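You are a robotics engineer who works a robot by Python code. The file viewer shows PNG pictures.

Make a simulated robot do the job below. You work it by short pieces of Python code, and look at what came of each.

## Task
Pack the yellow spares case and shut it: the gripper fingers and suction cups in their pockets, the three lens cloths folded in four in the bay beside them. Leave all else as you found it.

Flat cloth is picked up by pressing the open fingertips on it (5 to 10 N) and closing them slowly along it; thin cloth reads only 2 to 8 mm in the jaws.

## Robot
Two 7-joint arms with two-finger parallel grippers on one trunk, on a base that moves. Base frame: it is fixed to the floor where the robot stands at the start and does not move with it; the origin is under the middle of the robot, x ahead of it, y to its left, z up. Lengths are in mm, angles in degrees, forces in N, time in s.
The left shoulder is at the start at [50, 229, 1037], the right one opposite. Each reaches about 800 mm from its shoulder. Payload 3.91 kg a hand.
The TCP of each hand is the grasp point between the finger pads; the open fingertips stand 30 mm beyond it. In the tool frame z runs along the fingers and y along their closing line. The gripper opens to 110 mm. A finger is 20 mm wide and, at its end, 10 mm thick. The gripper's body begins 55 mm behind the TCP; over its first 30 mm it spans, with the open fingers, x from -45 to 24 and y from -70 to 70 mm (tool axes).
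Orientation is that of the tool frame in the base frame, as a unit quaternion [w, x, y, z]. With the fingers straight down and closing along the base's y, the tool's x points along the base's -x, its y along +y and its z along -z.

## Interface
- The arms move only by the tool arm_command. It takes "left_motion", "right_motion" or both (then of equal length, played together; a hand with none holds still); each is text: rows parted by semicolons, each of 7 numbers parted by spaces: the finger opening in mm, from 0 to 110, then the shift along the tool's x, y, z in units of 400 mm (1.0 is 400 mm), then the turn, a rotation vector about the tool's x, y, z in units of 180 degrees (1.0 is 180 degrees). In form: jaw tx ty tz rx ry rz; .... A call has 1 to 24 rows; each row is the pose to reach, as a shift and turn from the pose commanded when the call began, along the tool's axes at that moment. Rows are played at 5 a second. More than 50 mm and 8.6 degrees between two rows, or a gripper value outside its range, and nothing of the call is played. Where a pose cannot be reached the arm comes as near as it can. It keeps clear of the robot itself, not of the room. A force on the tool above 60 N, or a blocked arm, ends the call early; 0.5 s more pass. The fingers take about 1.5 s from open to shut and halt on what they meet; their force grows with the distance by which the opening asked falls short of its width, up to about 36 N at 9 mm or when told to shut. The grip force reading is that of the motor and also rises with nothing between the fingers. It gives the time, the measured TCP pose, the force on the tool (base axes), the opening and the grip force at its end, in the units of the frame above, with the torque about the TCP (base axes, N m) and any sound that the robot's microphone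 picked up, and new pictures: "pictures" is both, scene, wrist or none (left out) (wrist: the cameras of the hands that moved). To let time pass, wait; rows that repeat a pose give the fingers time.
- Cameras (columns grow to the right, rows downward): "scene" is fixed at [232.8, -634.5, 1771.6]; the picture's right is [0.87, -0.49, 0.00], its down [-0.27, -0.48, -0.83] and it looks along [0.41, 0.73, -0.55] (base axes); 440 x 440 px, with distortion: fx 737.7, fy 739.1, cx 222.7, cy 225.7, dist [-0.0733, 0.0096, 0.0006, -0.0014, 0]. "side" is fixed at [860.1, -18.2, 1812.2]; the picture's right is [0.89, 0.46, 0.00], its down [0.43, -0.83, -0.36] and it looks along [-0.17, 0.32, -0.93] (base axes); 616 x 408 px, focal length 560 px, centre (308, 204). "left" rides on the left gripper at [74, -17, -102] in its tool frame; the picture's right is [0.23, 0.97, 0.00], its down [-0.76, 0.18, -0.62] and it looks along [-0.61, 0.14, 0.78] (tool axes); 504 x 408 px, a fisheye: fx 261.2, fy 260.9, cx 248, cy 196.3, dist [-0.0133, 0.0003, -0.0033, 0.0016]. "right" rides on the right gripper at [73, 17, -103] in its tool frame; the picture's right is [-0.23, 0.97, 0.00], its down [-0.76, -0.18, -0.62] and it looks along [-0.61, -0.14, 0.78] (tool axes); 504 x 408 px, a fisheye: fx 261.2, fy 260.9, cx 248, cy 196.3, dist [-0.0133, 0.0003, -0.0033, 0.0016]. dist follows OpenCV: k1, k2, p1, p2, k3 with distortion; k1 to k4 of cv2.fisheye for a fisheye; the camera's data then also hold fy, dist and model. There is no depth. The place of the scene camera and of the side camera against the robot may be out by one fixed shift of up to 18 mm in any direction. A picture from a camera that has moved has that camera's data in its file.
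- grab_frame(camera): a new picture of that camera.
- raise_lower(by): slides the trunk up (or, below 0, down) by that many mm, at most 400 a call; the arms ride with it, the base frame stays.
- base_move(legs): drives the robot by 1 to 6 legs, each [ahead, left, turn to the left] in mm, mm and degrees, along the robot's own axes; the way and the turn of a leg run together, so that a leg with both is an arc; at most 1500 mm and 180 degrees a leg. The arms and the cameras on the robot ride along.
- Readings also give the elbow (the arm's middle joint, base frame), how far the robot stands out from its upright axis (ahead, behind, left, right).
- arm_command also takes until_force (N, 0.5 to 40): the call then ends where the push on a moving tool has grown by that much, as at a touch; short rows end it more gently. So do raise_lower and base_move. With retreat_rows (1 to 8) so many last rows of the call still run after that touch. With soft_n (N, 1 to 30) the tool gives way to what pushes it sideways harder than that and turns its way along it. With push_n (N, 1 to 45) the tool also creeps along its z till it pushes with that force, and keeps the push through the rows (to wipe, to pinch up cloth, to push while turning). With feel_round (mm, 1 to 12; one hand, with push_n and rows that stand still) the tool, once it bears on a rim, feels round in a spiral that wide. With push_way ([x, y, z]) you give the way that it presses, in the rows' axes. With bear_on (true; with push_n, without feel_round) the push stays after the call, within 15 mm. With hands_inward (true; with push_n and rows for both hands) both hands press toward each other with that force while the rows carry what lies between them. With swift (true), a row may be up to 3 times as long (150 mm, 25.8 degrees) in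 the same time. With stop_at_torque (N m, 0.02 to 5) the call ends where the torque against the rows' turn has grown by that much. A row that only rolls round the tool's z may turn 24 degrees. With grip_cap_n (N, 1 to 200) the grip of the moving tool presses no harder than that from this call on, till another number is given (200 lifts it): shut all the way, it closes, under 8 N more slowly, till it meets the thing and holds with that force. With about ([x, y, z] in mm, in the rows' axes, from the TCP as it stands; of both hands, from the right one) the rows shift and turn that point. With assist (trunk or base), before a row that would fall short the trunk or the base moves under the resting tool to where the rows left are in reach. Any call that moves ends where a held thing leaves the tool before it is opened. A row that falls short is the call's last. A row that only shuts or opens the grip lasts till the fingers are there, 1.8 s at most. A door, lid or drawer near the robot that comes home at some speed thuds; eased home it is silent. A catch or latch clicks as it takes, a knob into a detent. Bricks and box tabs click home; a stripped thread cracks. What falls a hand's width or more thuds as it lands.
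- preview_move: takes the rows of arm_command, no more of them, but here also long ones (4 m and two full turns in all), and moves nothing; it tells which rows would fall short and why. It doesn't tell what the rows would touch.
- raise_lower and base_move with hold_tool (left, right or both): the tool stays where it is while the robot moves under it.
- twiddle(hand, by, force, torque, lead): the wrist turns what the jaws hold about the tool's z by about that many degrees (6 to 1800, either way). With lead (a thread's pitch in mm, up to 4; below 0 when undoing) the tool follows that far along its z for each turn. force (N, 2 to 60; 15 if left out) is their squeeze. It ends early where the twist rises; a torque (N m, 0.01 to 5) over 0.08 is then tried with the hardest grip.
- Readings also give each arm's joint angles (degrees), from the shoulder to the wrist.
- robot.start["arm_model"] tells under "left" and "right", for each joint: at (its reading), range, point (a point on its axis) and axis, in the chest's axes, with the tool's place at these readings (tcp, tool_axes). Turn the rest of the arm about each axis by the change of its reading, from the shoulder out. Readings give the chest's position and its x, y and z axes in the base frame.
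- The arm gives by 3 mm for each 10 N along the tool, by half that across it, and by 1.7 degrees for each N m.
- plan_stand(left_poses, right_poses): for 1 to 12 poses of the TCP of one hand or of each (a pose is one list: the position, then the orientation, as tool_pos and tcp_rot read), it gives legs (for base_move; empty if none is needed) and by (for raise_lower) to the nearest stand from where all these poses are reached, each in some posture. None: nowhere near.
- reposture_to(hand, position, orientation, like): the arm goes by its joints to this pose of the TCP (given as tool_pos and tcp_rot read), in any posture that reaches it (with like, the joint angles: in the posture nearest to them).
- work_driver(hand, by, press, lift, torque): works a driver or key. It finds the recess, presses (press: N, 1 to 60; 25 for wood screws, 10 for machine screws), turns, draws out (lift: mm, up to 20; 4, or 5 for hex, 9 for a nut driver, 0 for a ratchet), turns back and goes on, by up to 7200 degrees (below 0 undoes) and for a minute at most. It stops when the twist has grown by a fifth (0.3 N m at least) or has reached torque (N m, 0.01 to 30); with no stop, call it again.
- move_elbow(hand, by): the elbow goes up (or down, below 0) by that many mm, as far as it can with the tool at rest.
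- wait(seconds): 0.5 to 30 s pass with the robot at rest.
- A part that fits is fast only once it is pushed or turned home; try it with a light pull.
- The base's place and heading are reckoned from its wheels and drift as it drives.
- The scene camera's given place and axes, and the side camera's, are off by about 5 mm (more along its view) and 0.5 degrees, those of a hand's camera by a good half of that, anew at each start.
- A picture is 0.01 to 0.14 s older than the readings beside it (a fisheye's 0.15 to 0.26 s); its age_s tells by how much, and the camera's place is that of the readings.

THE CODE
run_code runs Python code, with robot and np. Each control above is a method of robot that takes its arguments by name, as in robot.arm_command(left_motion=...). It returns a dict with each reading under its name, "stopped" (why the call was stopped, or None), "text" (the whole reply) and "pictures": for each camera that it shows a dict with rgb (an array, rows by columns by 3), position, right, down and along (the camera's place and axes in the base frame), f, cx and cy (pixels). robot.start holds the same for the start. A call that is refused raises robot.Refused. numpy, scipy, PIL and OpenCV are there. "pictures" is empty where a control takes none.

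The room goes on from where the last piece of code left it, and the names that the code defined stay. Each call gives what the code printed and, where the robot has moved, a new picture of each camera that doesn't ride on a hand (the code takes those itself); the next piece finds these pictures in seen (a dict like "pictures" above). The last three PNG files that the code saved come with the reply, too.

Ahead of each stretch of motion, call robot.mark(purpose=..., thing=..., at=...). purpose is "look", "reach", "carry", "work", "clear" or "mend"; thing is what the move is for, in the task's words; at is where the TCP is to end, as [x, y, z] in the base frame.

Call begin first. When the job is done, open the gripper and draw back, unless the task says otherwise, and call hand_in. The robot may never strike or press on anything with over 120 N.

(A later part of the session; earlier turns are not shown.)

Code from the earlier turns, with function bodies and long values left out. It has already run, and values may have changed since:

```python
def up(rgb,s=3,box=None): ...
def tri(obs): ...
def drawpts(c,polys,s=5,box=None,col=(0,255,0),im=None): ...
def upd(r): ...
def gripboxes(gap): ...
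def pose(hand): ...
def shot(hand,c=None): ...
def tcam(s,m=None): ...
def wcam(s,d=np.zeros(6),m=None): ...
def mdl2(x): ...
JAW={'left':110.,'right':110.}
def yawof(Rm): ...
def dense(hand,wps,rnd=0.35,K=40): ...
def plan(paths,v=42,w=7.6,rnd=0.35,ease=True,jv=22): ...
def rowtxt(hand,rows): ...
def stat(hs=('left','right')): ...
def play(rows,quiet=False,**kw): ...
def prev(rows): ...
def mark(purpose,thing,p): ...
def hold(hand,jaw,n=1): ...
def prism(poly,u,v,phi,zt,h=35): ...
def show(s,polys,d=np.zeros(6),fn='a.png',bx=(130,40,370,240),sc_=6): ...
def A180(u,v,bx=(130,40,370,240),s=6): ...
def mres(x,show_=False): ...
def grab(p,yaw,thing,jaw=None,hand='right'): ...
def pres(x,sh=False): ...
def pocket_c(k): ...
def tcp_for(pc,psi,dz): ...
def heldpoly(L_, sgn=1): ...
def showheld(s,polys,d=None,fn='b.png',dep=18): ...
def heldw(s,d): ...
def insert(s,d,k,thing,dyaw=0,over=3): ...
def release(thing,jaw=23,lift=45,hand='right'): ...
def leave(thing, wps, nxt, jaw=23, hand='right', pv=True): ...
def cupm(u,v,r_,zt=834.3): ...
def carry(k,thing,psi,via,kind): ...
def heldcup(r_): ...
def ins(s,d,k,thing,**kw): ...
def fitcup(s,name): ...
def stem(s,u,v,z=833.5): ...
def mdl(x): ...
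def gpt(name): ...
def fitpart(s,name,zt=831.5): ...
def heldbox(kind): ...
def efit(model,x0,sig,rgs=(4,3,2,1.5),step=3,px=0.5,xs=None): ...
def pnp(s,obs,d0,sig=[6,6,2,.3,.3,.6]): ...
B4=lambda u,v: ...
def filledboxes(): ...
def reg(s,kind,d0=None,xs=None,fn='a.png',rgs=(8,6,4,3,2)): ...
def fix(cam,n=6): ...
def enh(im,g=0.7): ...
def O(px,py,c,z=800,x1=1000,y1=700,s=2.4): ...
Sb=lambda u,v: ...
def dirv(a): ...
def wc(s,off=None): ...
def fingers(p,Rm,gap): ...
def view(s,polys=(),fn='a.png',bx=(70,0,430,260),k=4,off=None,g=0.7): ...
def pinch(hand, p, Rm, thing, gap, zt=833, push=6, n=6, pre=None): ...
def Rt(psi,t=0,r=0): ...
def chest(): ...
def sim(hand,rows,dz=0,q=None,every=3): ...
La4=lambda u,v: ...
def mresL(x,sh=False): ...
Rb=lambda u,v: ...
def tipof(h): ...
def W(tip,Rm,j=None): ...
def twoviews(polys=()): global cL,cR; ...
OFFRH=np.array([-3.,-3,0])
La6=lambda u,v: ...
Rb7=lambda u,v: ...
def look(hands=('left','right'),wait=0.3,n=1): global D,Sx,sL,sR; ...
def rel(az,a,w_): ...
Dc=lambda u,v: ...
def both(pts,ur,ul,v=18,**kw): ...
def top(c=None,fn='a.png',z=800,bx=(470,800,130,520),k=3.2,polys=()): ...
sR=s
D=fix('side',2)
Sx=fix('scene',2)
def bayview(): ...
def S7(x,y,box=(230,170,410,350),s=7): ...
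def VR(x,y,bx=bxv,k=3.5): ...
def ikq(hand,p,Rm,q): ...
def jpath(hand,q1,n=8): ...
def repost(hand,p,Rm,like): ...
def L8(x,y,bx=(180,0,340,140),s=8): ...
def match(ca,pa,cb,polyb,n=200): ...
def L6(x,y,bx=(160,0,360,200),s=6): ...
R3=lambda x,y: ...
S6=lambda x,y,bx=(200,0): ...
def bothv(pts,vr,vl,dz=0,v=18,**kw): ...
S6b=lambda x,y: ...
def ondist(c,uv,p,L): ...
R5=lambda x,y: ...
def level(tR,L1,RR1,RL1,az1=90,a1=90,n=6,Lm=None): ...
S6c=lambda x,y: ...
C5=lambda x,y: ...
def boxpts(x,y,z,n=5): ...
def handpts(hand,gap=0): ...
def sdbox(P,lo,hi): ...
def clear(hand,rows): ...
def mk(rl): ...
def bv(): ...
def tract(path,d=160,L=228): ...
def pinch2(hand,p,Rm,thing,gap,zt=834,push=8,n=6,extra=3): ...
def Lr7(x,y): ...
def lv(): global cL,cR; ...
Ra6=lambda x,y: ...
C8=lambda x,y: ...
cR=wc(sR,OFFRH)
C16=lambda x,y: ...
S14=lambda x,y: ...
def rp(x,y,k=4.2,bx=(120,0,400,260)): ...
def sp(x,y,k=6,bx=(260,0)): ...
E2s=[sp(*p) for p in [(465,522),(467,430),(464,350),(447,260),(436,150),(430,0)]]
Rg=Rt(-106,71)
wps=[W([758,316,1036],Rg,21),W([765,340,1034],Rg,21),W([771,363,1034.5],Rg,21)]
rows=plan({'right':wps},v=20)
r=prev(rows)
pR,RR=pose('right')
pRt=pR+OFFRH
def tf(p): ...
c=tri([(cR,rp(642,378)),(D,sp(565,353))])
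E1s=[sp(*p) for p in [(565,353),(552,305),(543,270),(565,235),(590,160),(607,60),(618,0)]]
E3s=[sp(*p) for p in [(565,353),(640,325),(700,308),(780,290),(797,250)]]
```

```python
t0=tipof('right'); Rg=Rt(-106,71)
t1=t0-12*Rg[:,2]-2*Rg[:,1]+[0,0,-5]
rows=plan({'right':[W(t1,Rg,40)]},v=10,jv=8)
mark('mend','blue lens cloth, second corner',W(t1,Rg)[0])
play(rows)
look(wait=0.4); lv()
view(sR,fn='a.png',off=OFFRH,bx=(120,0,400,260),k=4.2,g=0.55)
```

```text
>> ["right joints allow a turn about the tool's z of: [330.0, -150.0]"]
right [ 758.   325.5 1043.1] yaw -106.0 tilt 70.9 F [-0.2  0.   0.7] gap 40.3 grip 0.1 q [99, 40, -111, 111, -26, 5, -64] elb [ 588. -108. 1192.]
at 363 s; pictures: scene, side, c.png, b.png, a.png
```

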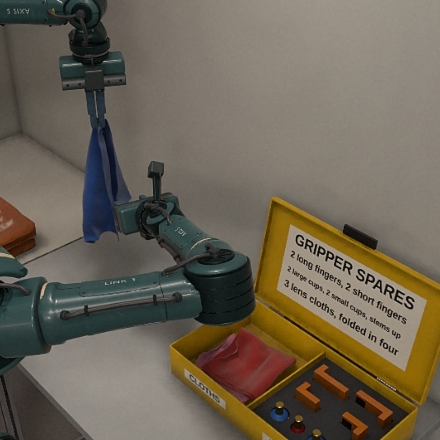

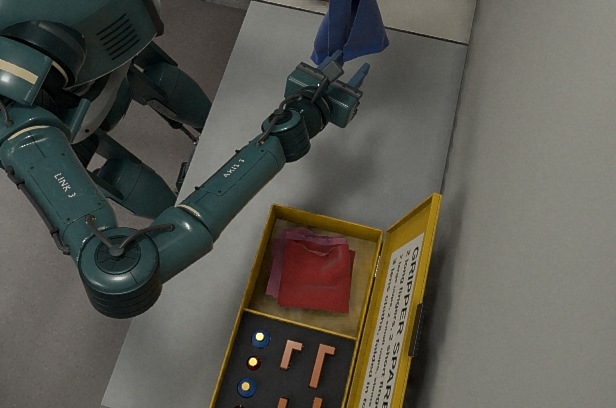

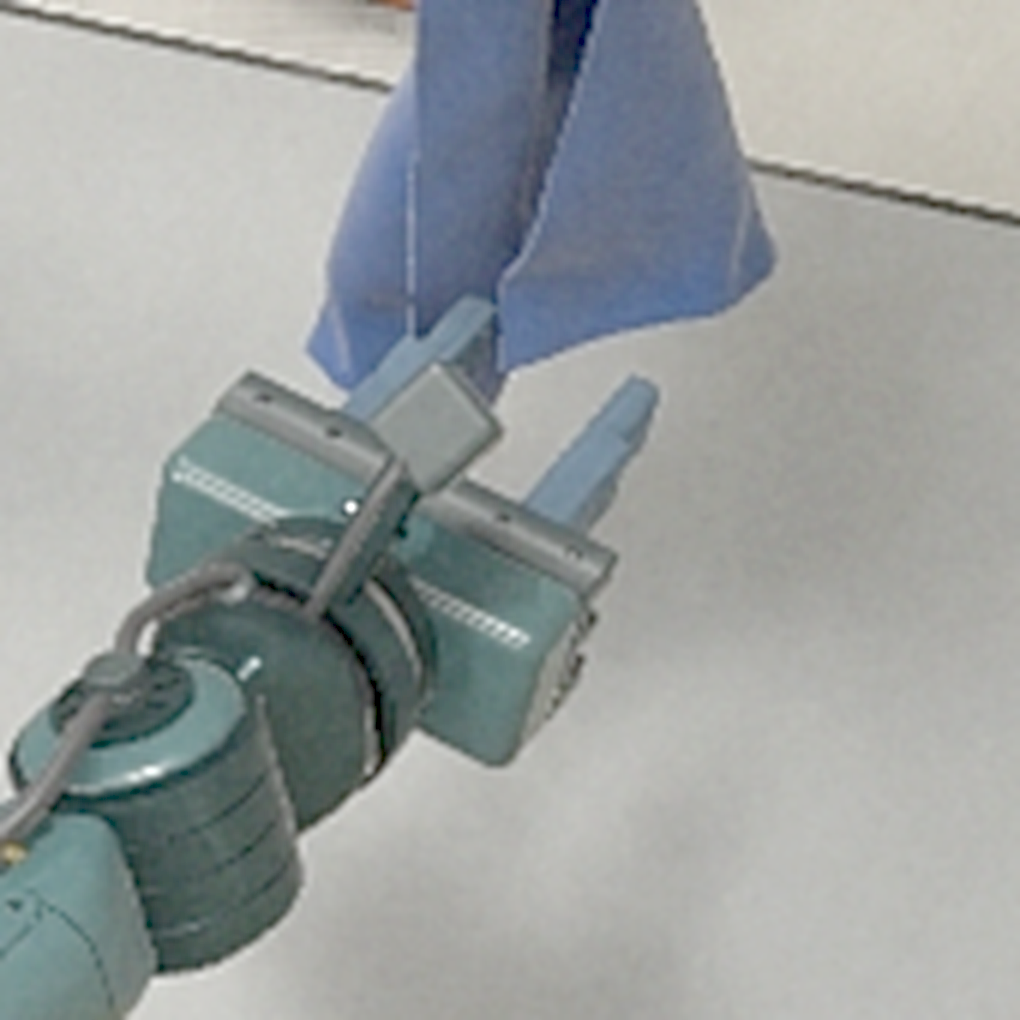

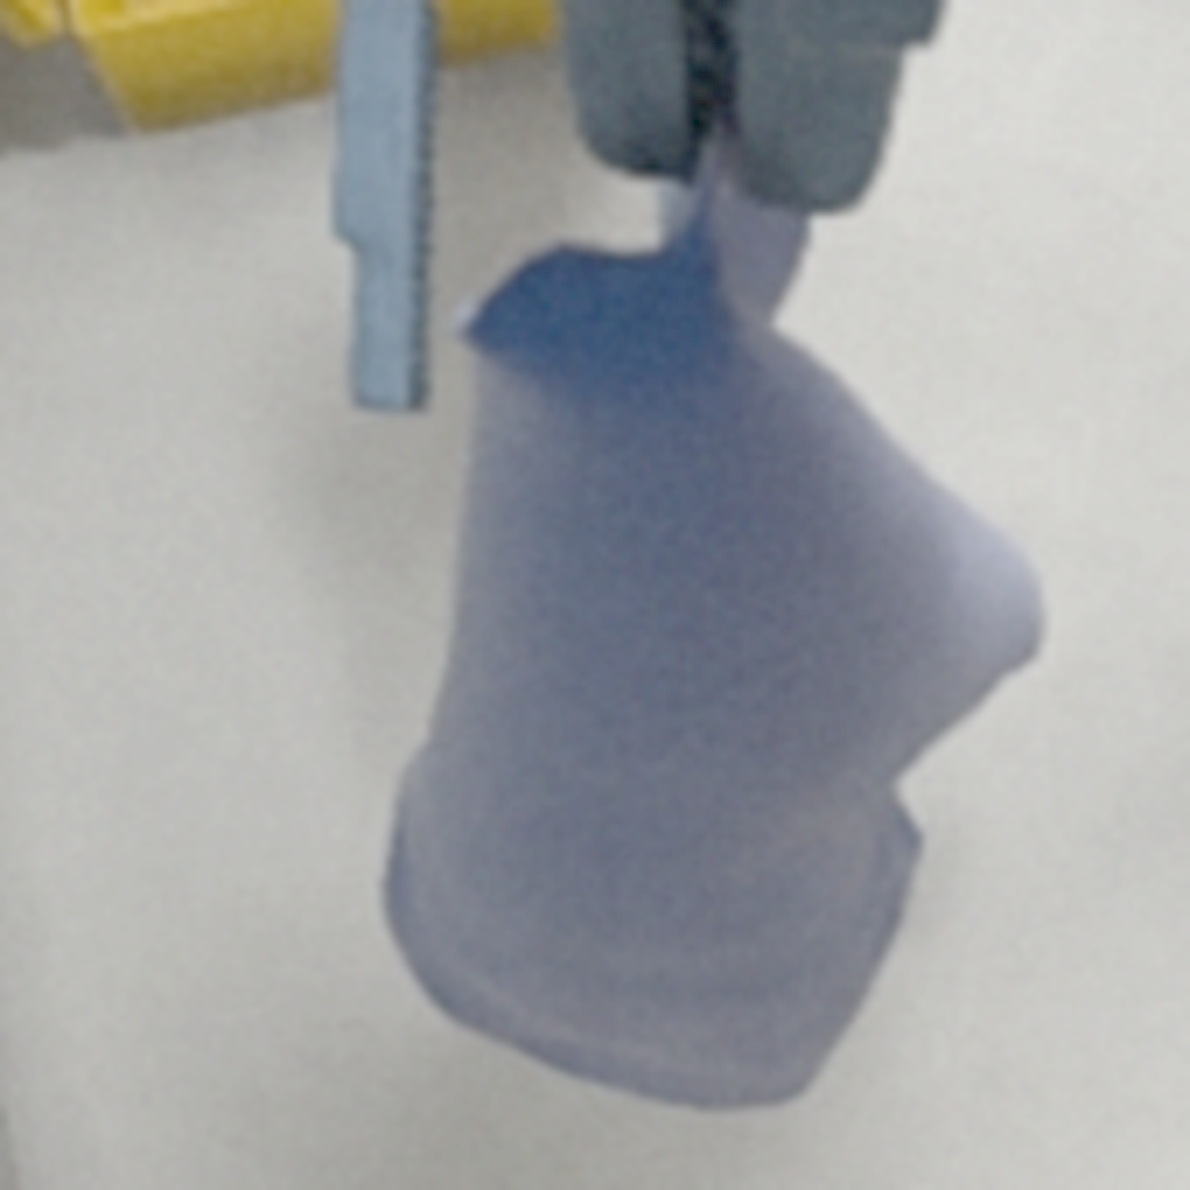

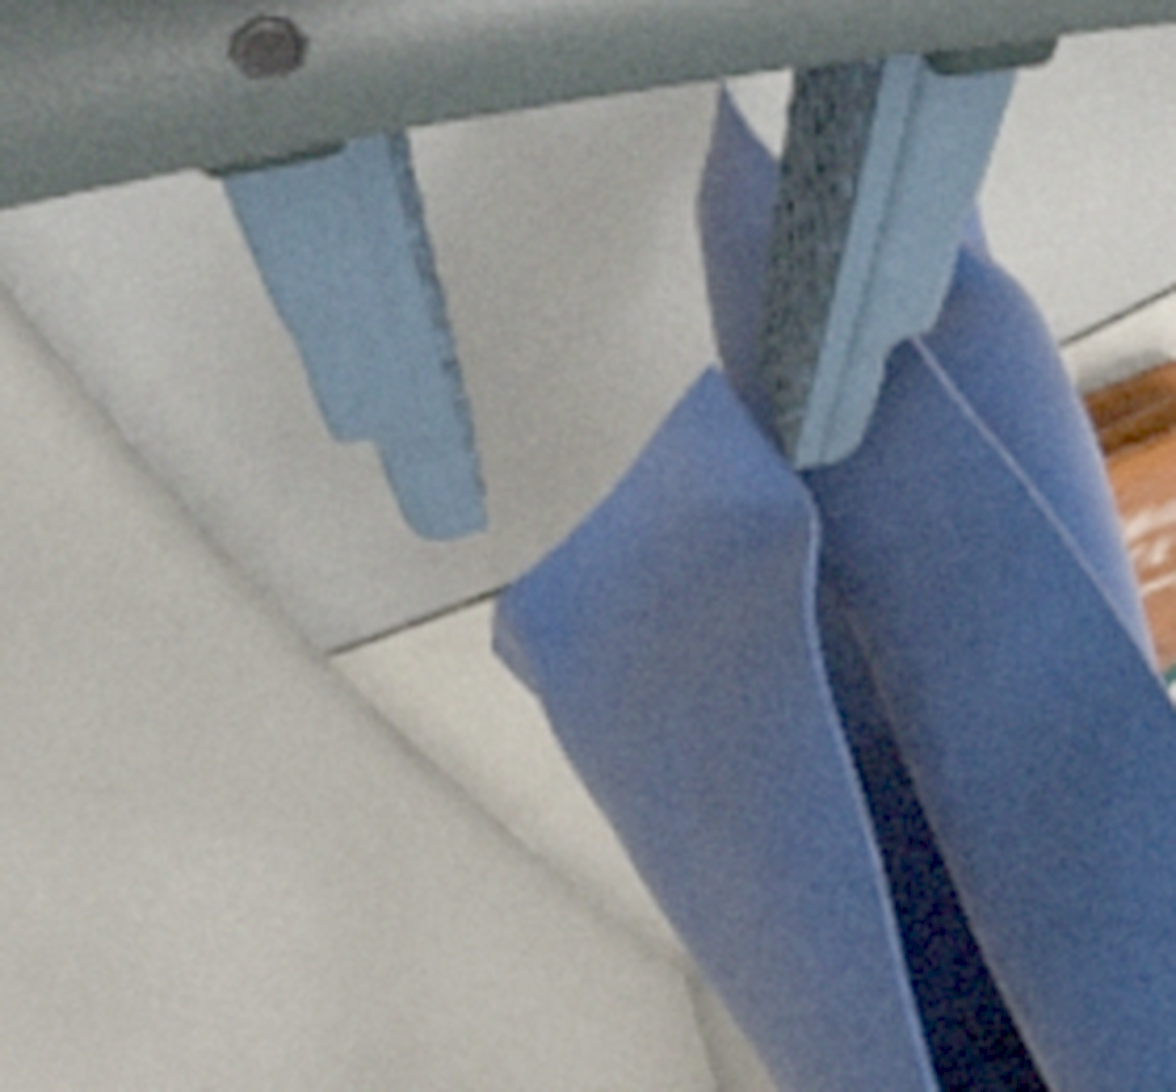

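```python
pR,RR=pose('right'); pRt=pR+OFFRH
c=tri([(cR,rp(715,368)),(D,sp(505,373))]); print('corner',c,tf(c[0]))
c=tri([(cR,rp(812,505)),(D,sp(502,280))]); print('kink',c,tf(c[0]))
c=tri([(cR,rp(495,598)),(D,sp(722,313))]); print('E3 end',c,tf(c[0]))
c=tri([(cR,rp(495,648)),(D,sp(775,265))]); print('E3 end2',c,tf(c[0]))
E1s=[sp(*p) for p in [(505,373),(502,280),(530,245),(565,120),(598,0)]]
for p in [(760,435),(815,600),(840,730),(880,880),(925,1080)]:
    m=match(cR,rp(*p),D,E1s); print('E1',m,tf(m[0]))
E2s=[sp(*p) for p in [(412,335),(412,200),(415,0)]]
for p in [(920,345),(1010,465),(1100,585)]:
    m=match(cR,rp(*p),D,E2s); print('E2',m,tf(m[0]))
print(tipof('right'))
```

```text
corner (array([ 749.29838337,  338.73300701, 1038.58722953]), [[4.2, 1.1], [-0.8, -1.1]]) [ 0.3 -9.9 14.7]
kink (array([ 743.92948893,  358.22546767, 1050.2733189 ]), [[1.3, -0.3], [-0.4, -0.2]]) [ 17.  -20.5  27.2]
E3 end (array([ 802.70151241,  399.43620782, 1003.3843453 ]), [[1.7, 1.2], [-0.3, -0.9]]) [-9.1 24.7 95.3]
E3 end2 (array([814.30825817, 428.39478493, 991.12058895]), [[0.8, 0.5], [-0.2, -0.5]]) [-10.5  27.9 128.6]
E1 (array([ 745.,  361., 1032.]), np.float64(0.1), np.float64(0.64)) [  0.7 -20.2  36. ]
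E1 (array([ 747.,  407., 1028.]), np.float64(0.0), np.float64(2.43)) [ 11.5 -31.   79.6]
E1 (array([ 752.,  381., 1070.]), np.float64(0.0), np.float64(2.57)) [ 43.5 -19.   43.6]
E1 (array([ 754.,  379., 1093.]), np.float64(0.0), np.float64(2.97)) [ 64.8 -16.5  34.8]
E1 (array([ 757.,  367., 1121.]), np.float64(0.0), np.float64(3.28)) [ 87.8 -10.3  15.5]
E2 (array([ 721.,  351., 1039.]), np.float64(0.0), np.float64(0.2)) [  2.  -40.5  18.4]
E2 (array([ 719.,  357., 1060.]), np.float64(0.0), np.float64(0.68)) [ 23.6 -44.1  16.5]
E2 (array([ 719.,  357., 1081.]), np.float64(0.0), np.float64(1.05)) [ 43.4 -44.1   9.6]
[ 765.80288355  352.75073276 1033.30019553]
at 363 s; pictures: none, as the robot has not moved
```

```python
look(wait=0.1,n=3); lv()
pR,RR=pose('right'); pRt=pR+OFFRH
view(sR,fn='a.png',off=OFFRH,bx=(120,0,400,260),k=4.2,g=0.55,polys=[[pRt+RR@np.array(q,float) for q in [(10,-20,0),(10,-20,30),(-10,-20,30),(-10,-20,0)]],[pRt+RR@np.array(q,float) for q in [(10,20,0),(10,20,30),(-10,20,30),(-10,20,0)]]])
bx=(310,10,400,100); im=enh(up(D['rgb'],12,bx),0.5)
drawpts(D,[[pRt+RR@np.array(q,float) for q in [(10,-20,0),(10,-20,30),(-10,-20,30),(-10,-20,0)]],[pRt+RR@np.array(q,float) for q in [(10,20,0),(10,20,30),(-10,20,30),(-10,20,0)]]],12,bx,im=im).save('c.png')
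enh(up(Sx['rgb'],9,(65,110,175,255)),0.5).save('b.png')
```

```text
at 363 s; pictures: a.png, c.png, b.png
```

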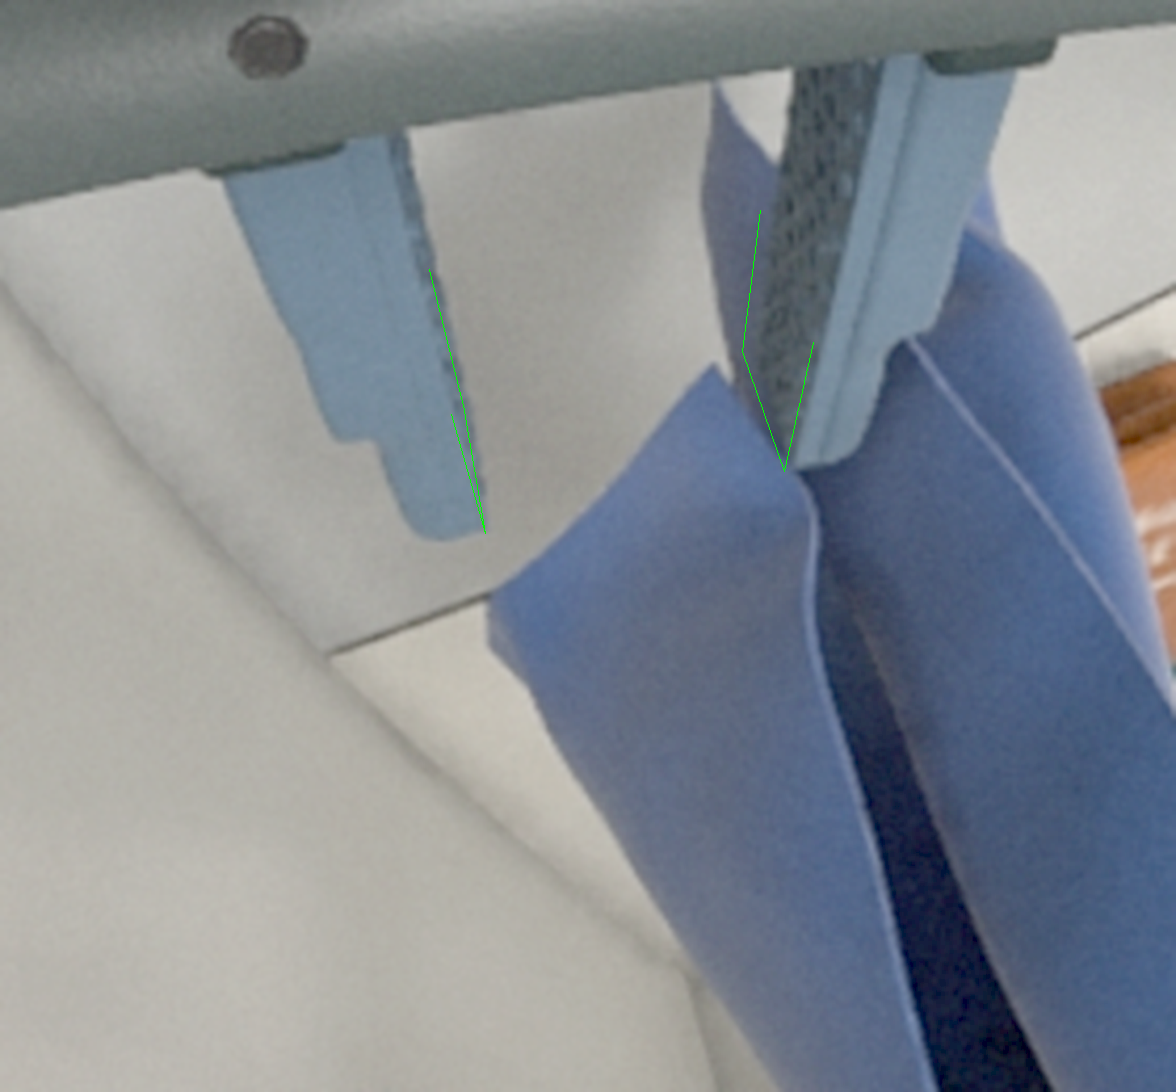

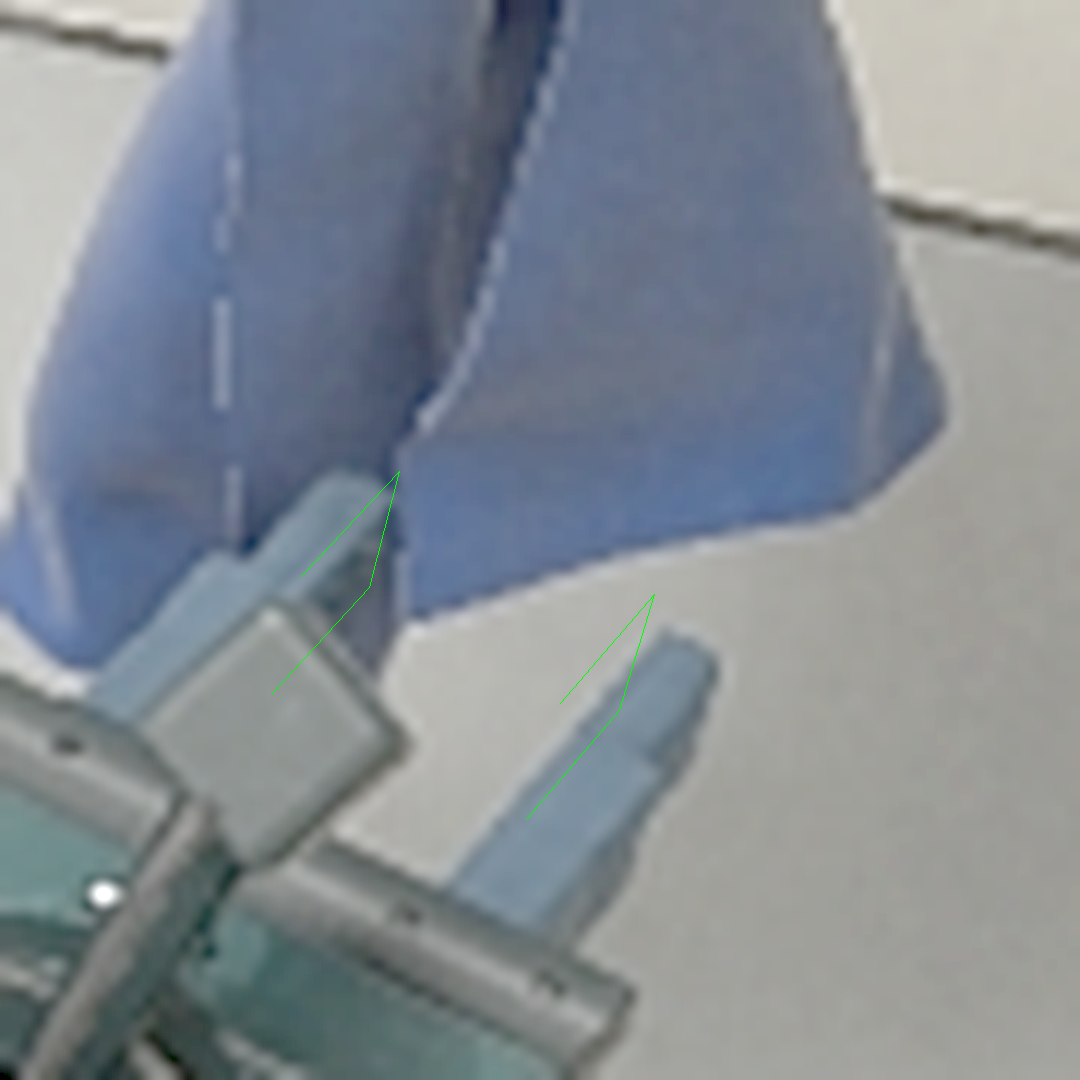

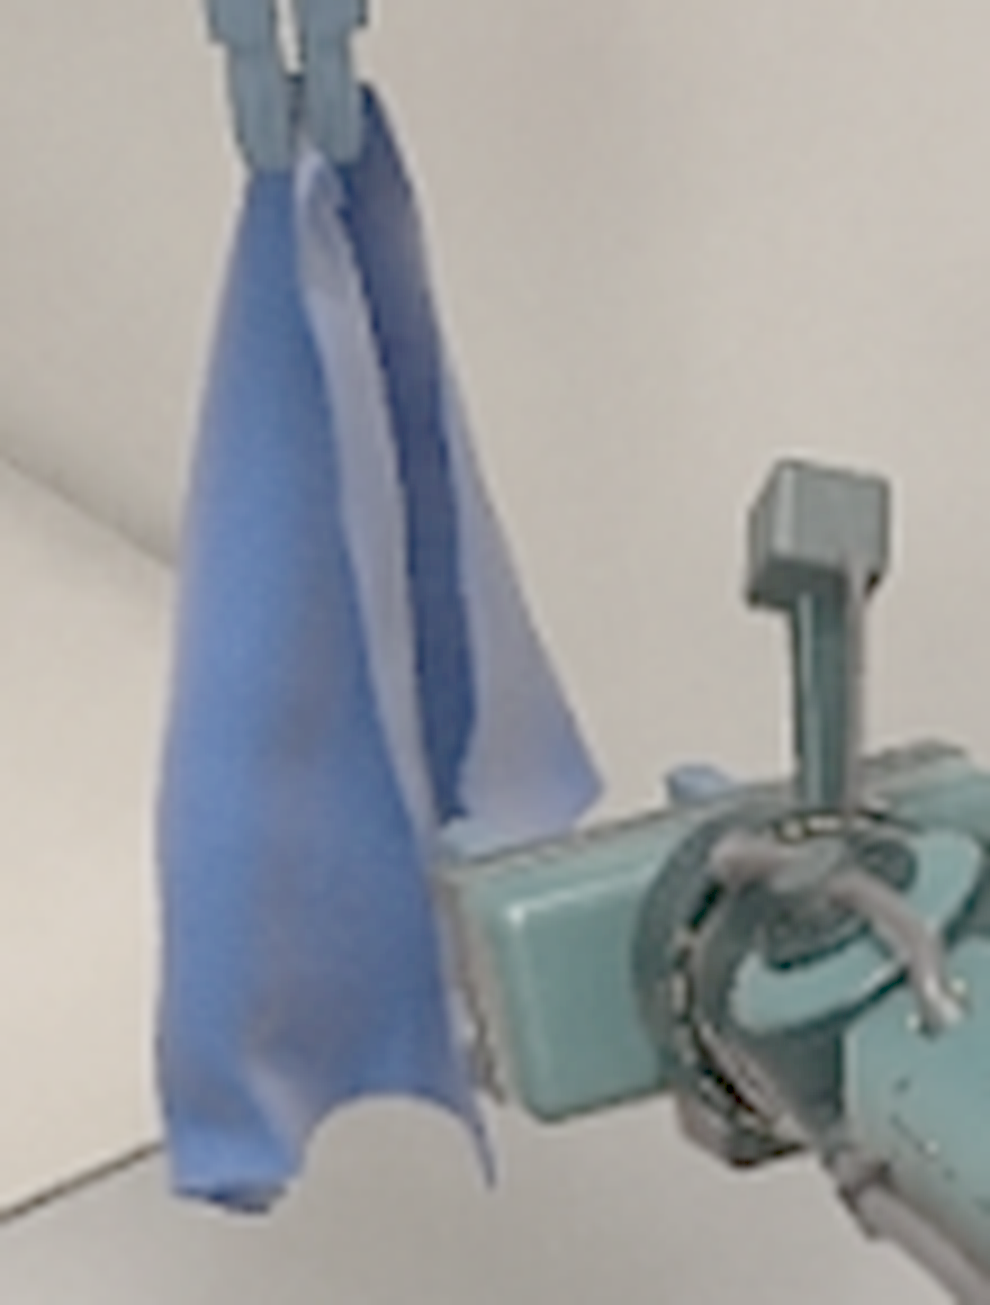

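```python
t0=tipof('right'); Rg=Rt(-106,71)
t1=t0-17*Rg[:,0]-2*Rg[:,1]-2*Rg[:,2]
print(t1)
rows=plan({'right':[W(t1,Rg,40)]},v=12)
mark('mend','blue lens cloth, second corner',W(t1,Rg)[0])
play(rows)
look(wait=0.5)
def fv():
    global cR,pR,RR,pRt
    cR=wc(sR,OFFRH); pR,RR=pose('right'); pRt=pR+OFFRH; g=JAW['right']/2
    pl=[[pRt+RR@np.array(q,float) for q in [(10,s*g,0),(10,s*g,30),(-10,s*g,30),(-10,s*g,0)]] for s in(-1,1)]
    view(sR,fn='a.png',off=OFFRH,bx=(120,0,400,260),k=4.2,g=0.55,polys=pl)
    bx=(310,10,400,100); im=enh(up(D['rgb'],12,bx),0.5); drawpts(D,pl,12,bx,im=im).save('c.png')
    enh(up(Sx['rgb'],8,(65,110,175,255)),0.5).save('b.png')
fv()
```

```text
[ 761.833561    346.16397056 1017.87751606]
  >> ["right joints allow a turn about the tool's z of: [330.0, -150.0]"]
right [ 753.6  318.5 1028.1] yaw -105.9 tilt 71.0 F [-0.3 -0.1  0.8] gap 40.3 grip 0.0 q [96, 42, -111, 112, -27, 5, -66] elb [ 584. -115. 1179.]
at 365 s; pictures: scene, side, a.png, c.png, b.png
```

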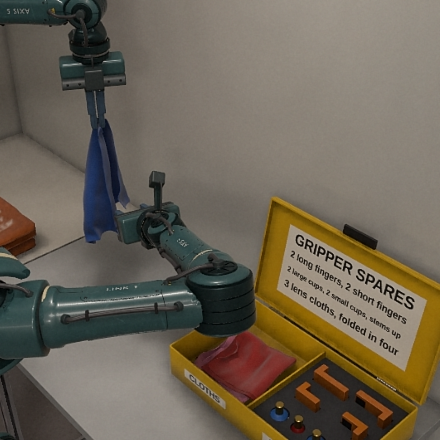

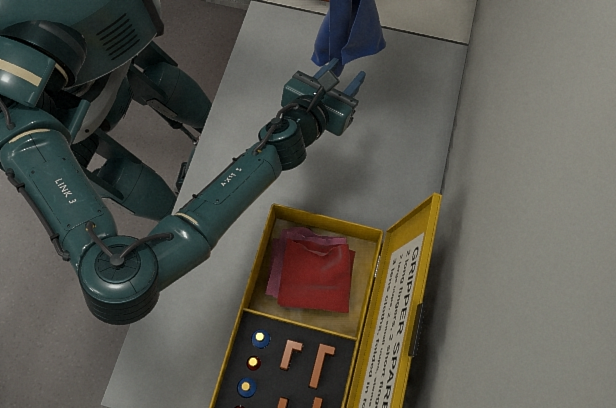

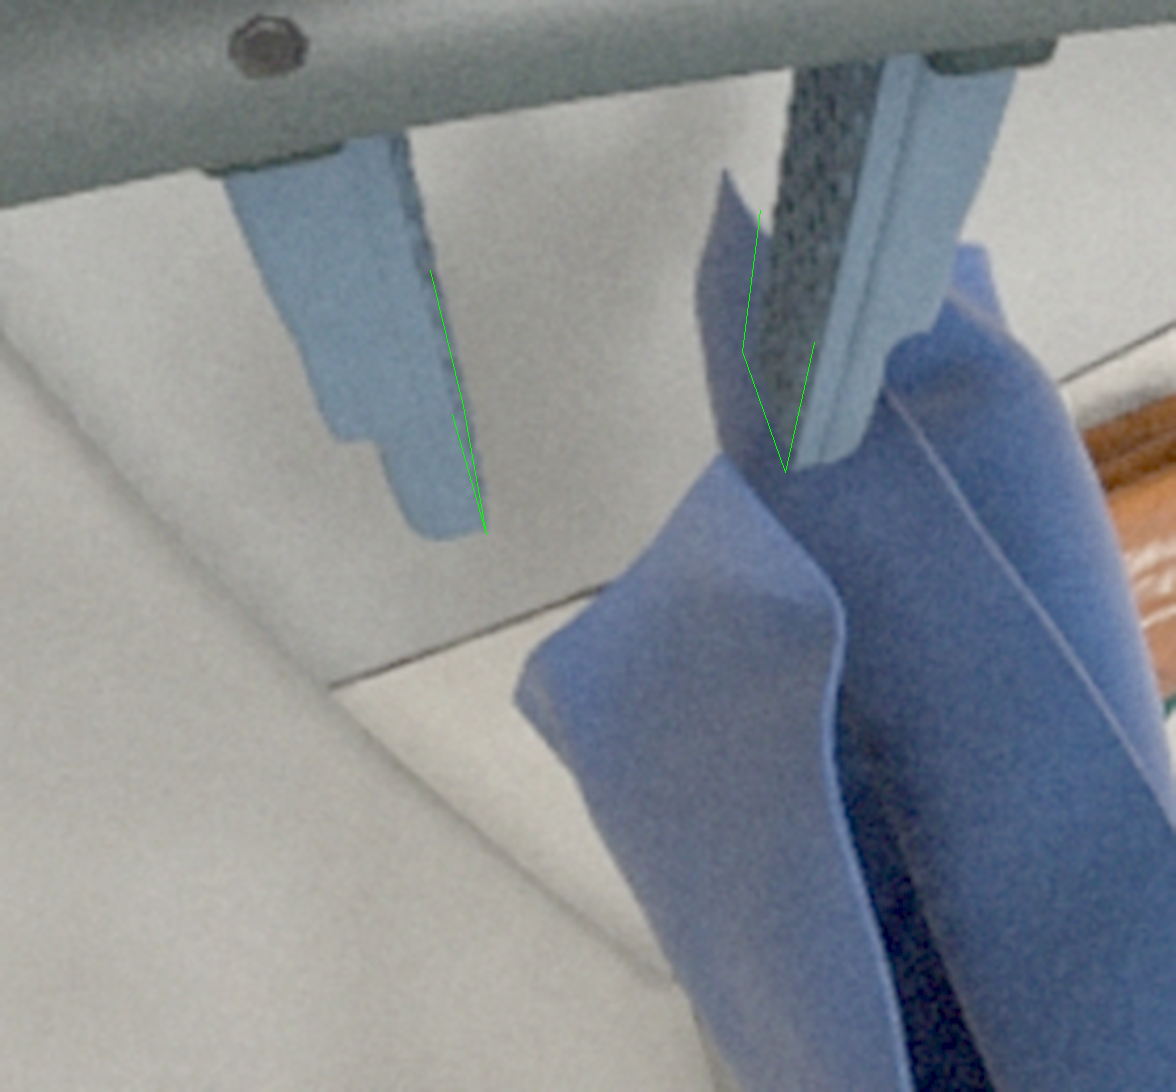

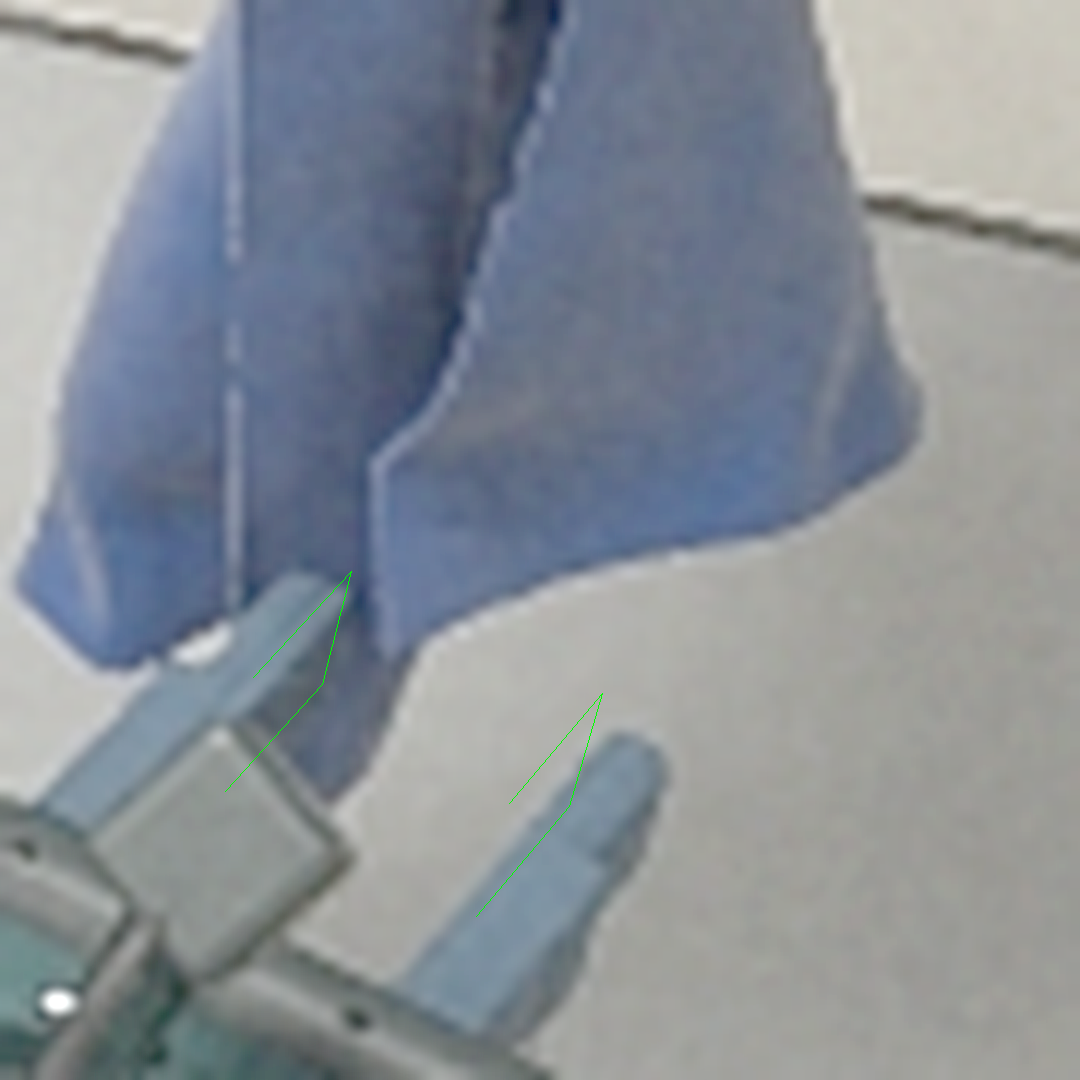

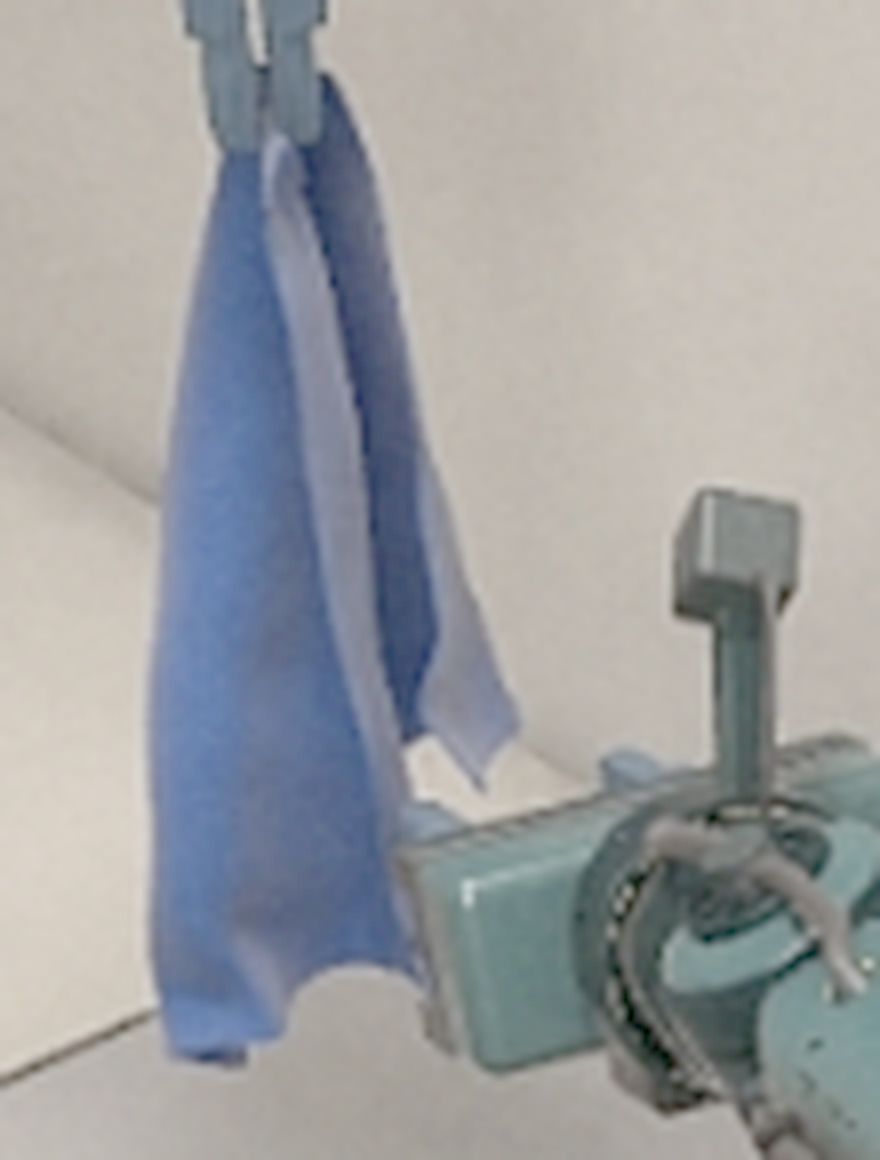

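```python
def sp2(x,y): return (310+x/12-0.5,10+y/12-0.5)
def xp(x,y): return (65+x/8-0.5,110+y/8-0.5)
for nm,a,b,c_ in [('corner',(720,455),(388,660),(482,792)),('kink',(840,605),(375,465),(422,715))]:
    for obs in ([(cR,rp(*a)),(D,sp2(*b)),(Sx,xp(*c_))],[(D,sp2(*b)),(Sx,xp(*c_))],[(cR,rp(*a)),(Sx,xp(*c_))]):
        c=tri(obs); print(nm,c[0].round(),c[1],tf(c[0]))
E1x=[xp(*p) for p in [(482,792),(422,715),(437,640),(425,520),(412,400),(385,230)]]
for p in [(380,560),(440,400),(475,300),(515,170),(565,10)]:
    m=match(D,sp2(*p),Sx,E1x); print('E1',m,tf(m[0]))
E3x=[xp(*p) for p in [(482,792),(500,750),(522,730)]]
for p in [(450,625),(570,575),(680,550),(800,525)]:
    m=match(D,sp2(*p),Sx,E3x); print('E3',m,tf(m[0]))
E2x=[xp(*p) for p in [(420,985),(408,790),(378,660),(362,470),(335,300)]]
for p in [(235,590),(235,400),(235,200),(235,10)]:
    m=match(D,sp2(*p),Sx,E2x); print('E2',m,tf(m[0]))
```

```text
corner [ 748.  338. 1031.] [[2.9, 2.7], [-0.4, -0.9], [-0.1, -0.3]] [ 9.7 -8.9 18.3]
corner [ 748.  337. 1030.] [[-0.1, -0.4], [0.3, 0.2]] [ 8.5 -8.3 18.7]
corner [ 747.  338. 1032.] [[1.6, 1.9], [-0.5, -0.5]] [10.2 -9.5 18.6]
kink [ 742.  353. 1050.] [[1.8, 1.2], [-0.2, 0.5], [-0.6, -0.7]] [ 31.1 -18.9  24.4]
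kink [ 742.  353. 1048.] [[0.2, 0.7], [-0.5, -0.4]] [ 30.2 -18.5  25.4]
kink [ 741.  351. 1050.] [[1.1, 2.4], [-0.3, -0.6]] [ 31.3 -18.9  22.2]
E1 (array([ 745.,  345., 1040.]), np.float64(0.0), np.float64(0.55)) [ 20.  -13.5  21.5]
E1 (array([ 750.,  354., 1066.]), np.float64(0.0), np.float64(2.04)) [ 47.8 -11.2  22.5]
E1 (array([ 752.,  358., 1083.]), np.float64(0.0), np.float64(2.64)) [ 65.3 -10.4  21.1]
E1 (array([ 755.,  362., 1105.]), np.float64(0.1), np.float64(3.39)) [87.7 -8.6 18.4]
E1 (array([ 758.,  369., 1128.]), np.float64(0.3), np.float64(4.17)) [111.9  -7.6  18. ]
E3 (array([ 756.,  345., 1029.]), np.float64(0.0), np.float64(0.42)) [10.6 -3.  27.9]
E3 (array([ 770.,  362., 1022.]), np.float64(0.7), np.float64(0.97)) [10.5  5.8 49.3]
E3 (array([ 783.,  381., 1008.]), np.float64(0.0), np.float64(0.96)) [ 4.4 13.  74.5]
E3 (array([797., 409., 982.]), np.float64(0.0), np.float64(0.38)) [-10.2  18.7 112.1]
E2 (array([ 726.,  337., 1039.]), np.float64(0.0), np.float64(0.96)) [ 14.9 -29.6   9.6]
E2 (array([ 724.,  340., 1075.]), np.float64(0.0), np.float64(1.99)) [ 49.7 -32.3   0. ]
E2 (array([ 723.,  338., 1118.]), np.float64(0.0), np.float64(2.81)) [ 89.6 -32.7 -16. ]
E2 (array([ 722.,  338., 1153.]), np.float64(0.0), np.float64(3.58)) [122.6 -33.6 -27.7]
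at 365 s; pictures: none, as the robot has not moved
```

```python
t0=tipof('right'); Rg=Rt(-106,71); Rg2=Rt(-110,71)
tA=t0+Rg@[3,8,12]; tB=t0+Rg@[20,8,15]
rows=plan({'right':[W(tA,Rg2,40),W(tB,Rg2,40)]},v=10)
mark('reach','blue lens cloth, second corner',W(tB,Rg2)[0])
play(rows)
look(wait=0.5); fv()
```

```text
>> ["right joints allow a turn about the tool's z of: [360.0, -180.0]"]
right [ 765.5  337.6 1041.7] yaw -109.4 tilt 70.9 F [-0.4 -0.4  1. ] gap 40.3 grip 0.1 q [102, 37, -115, 111, -24, -1, -62] elb [ 597.  -94. 1204.]
at 367 s; pictures: scene, side, a.png, c.png, b.png
```

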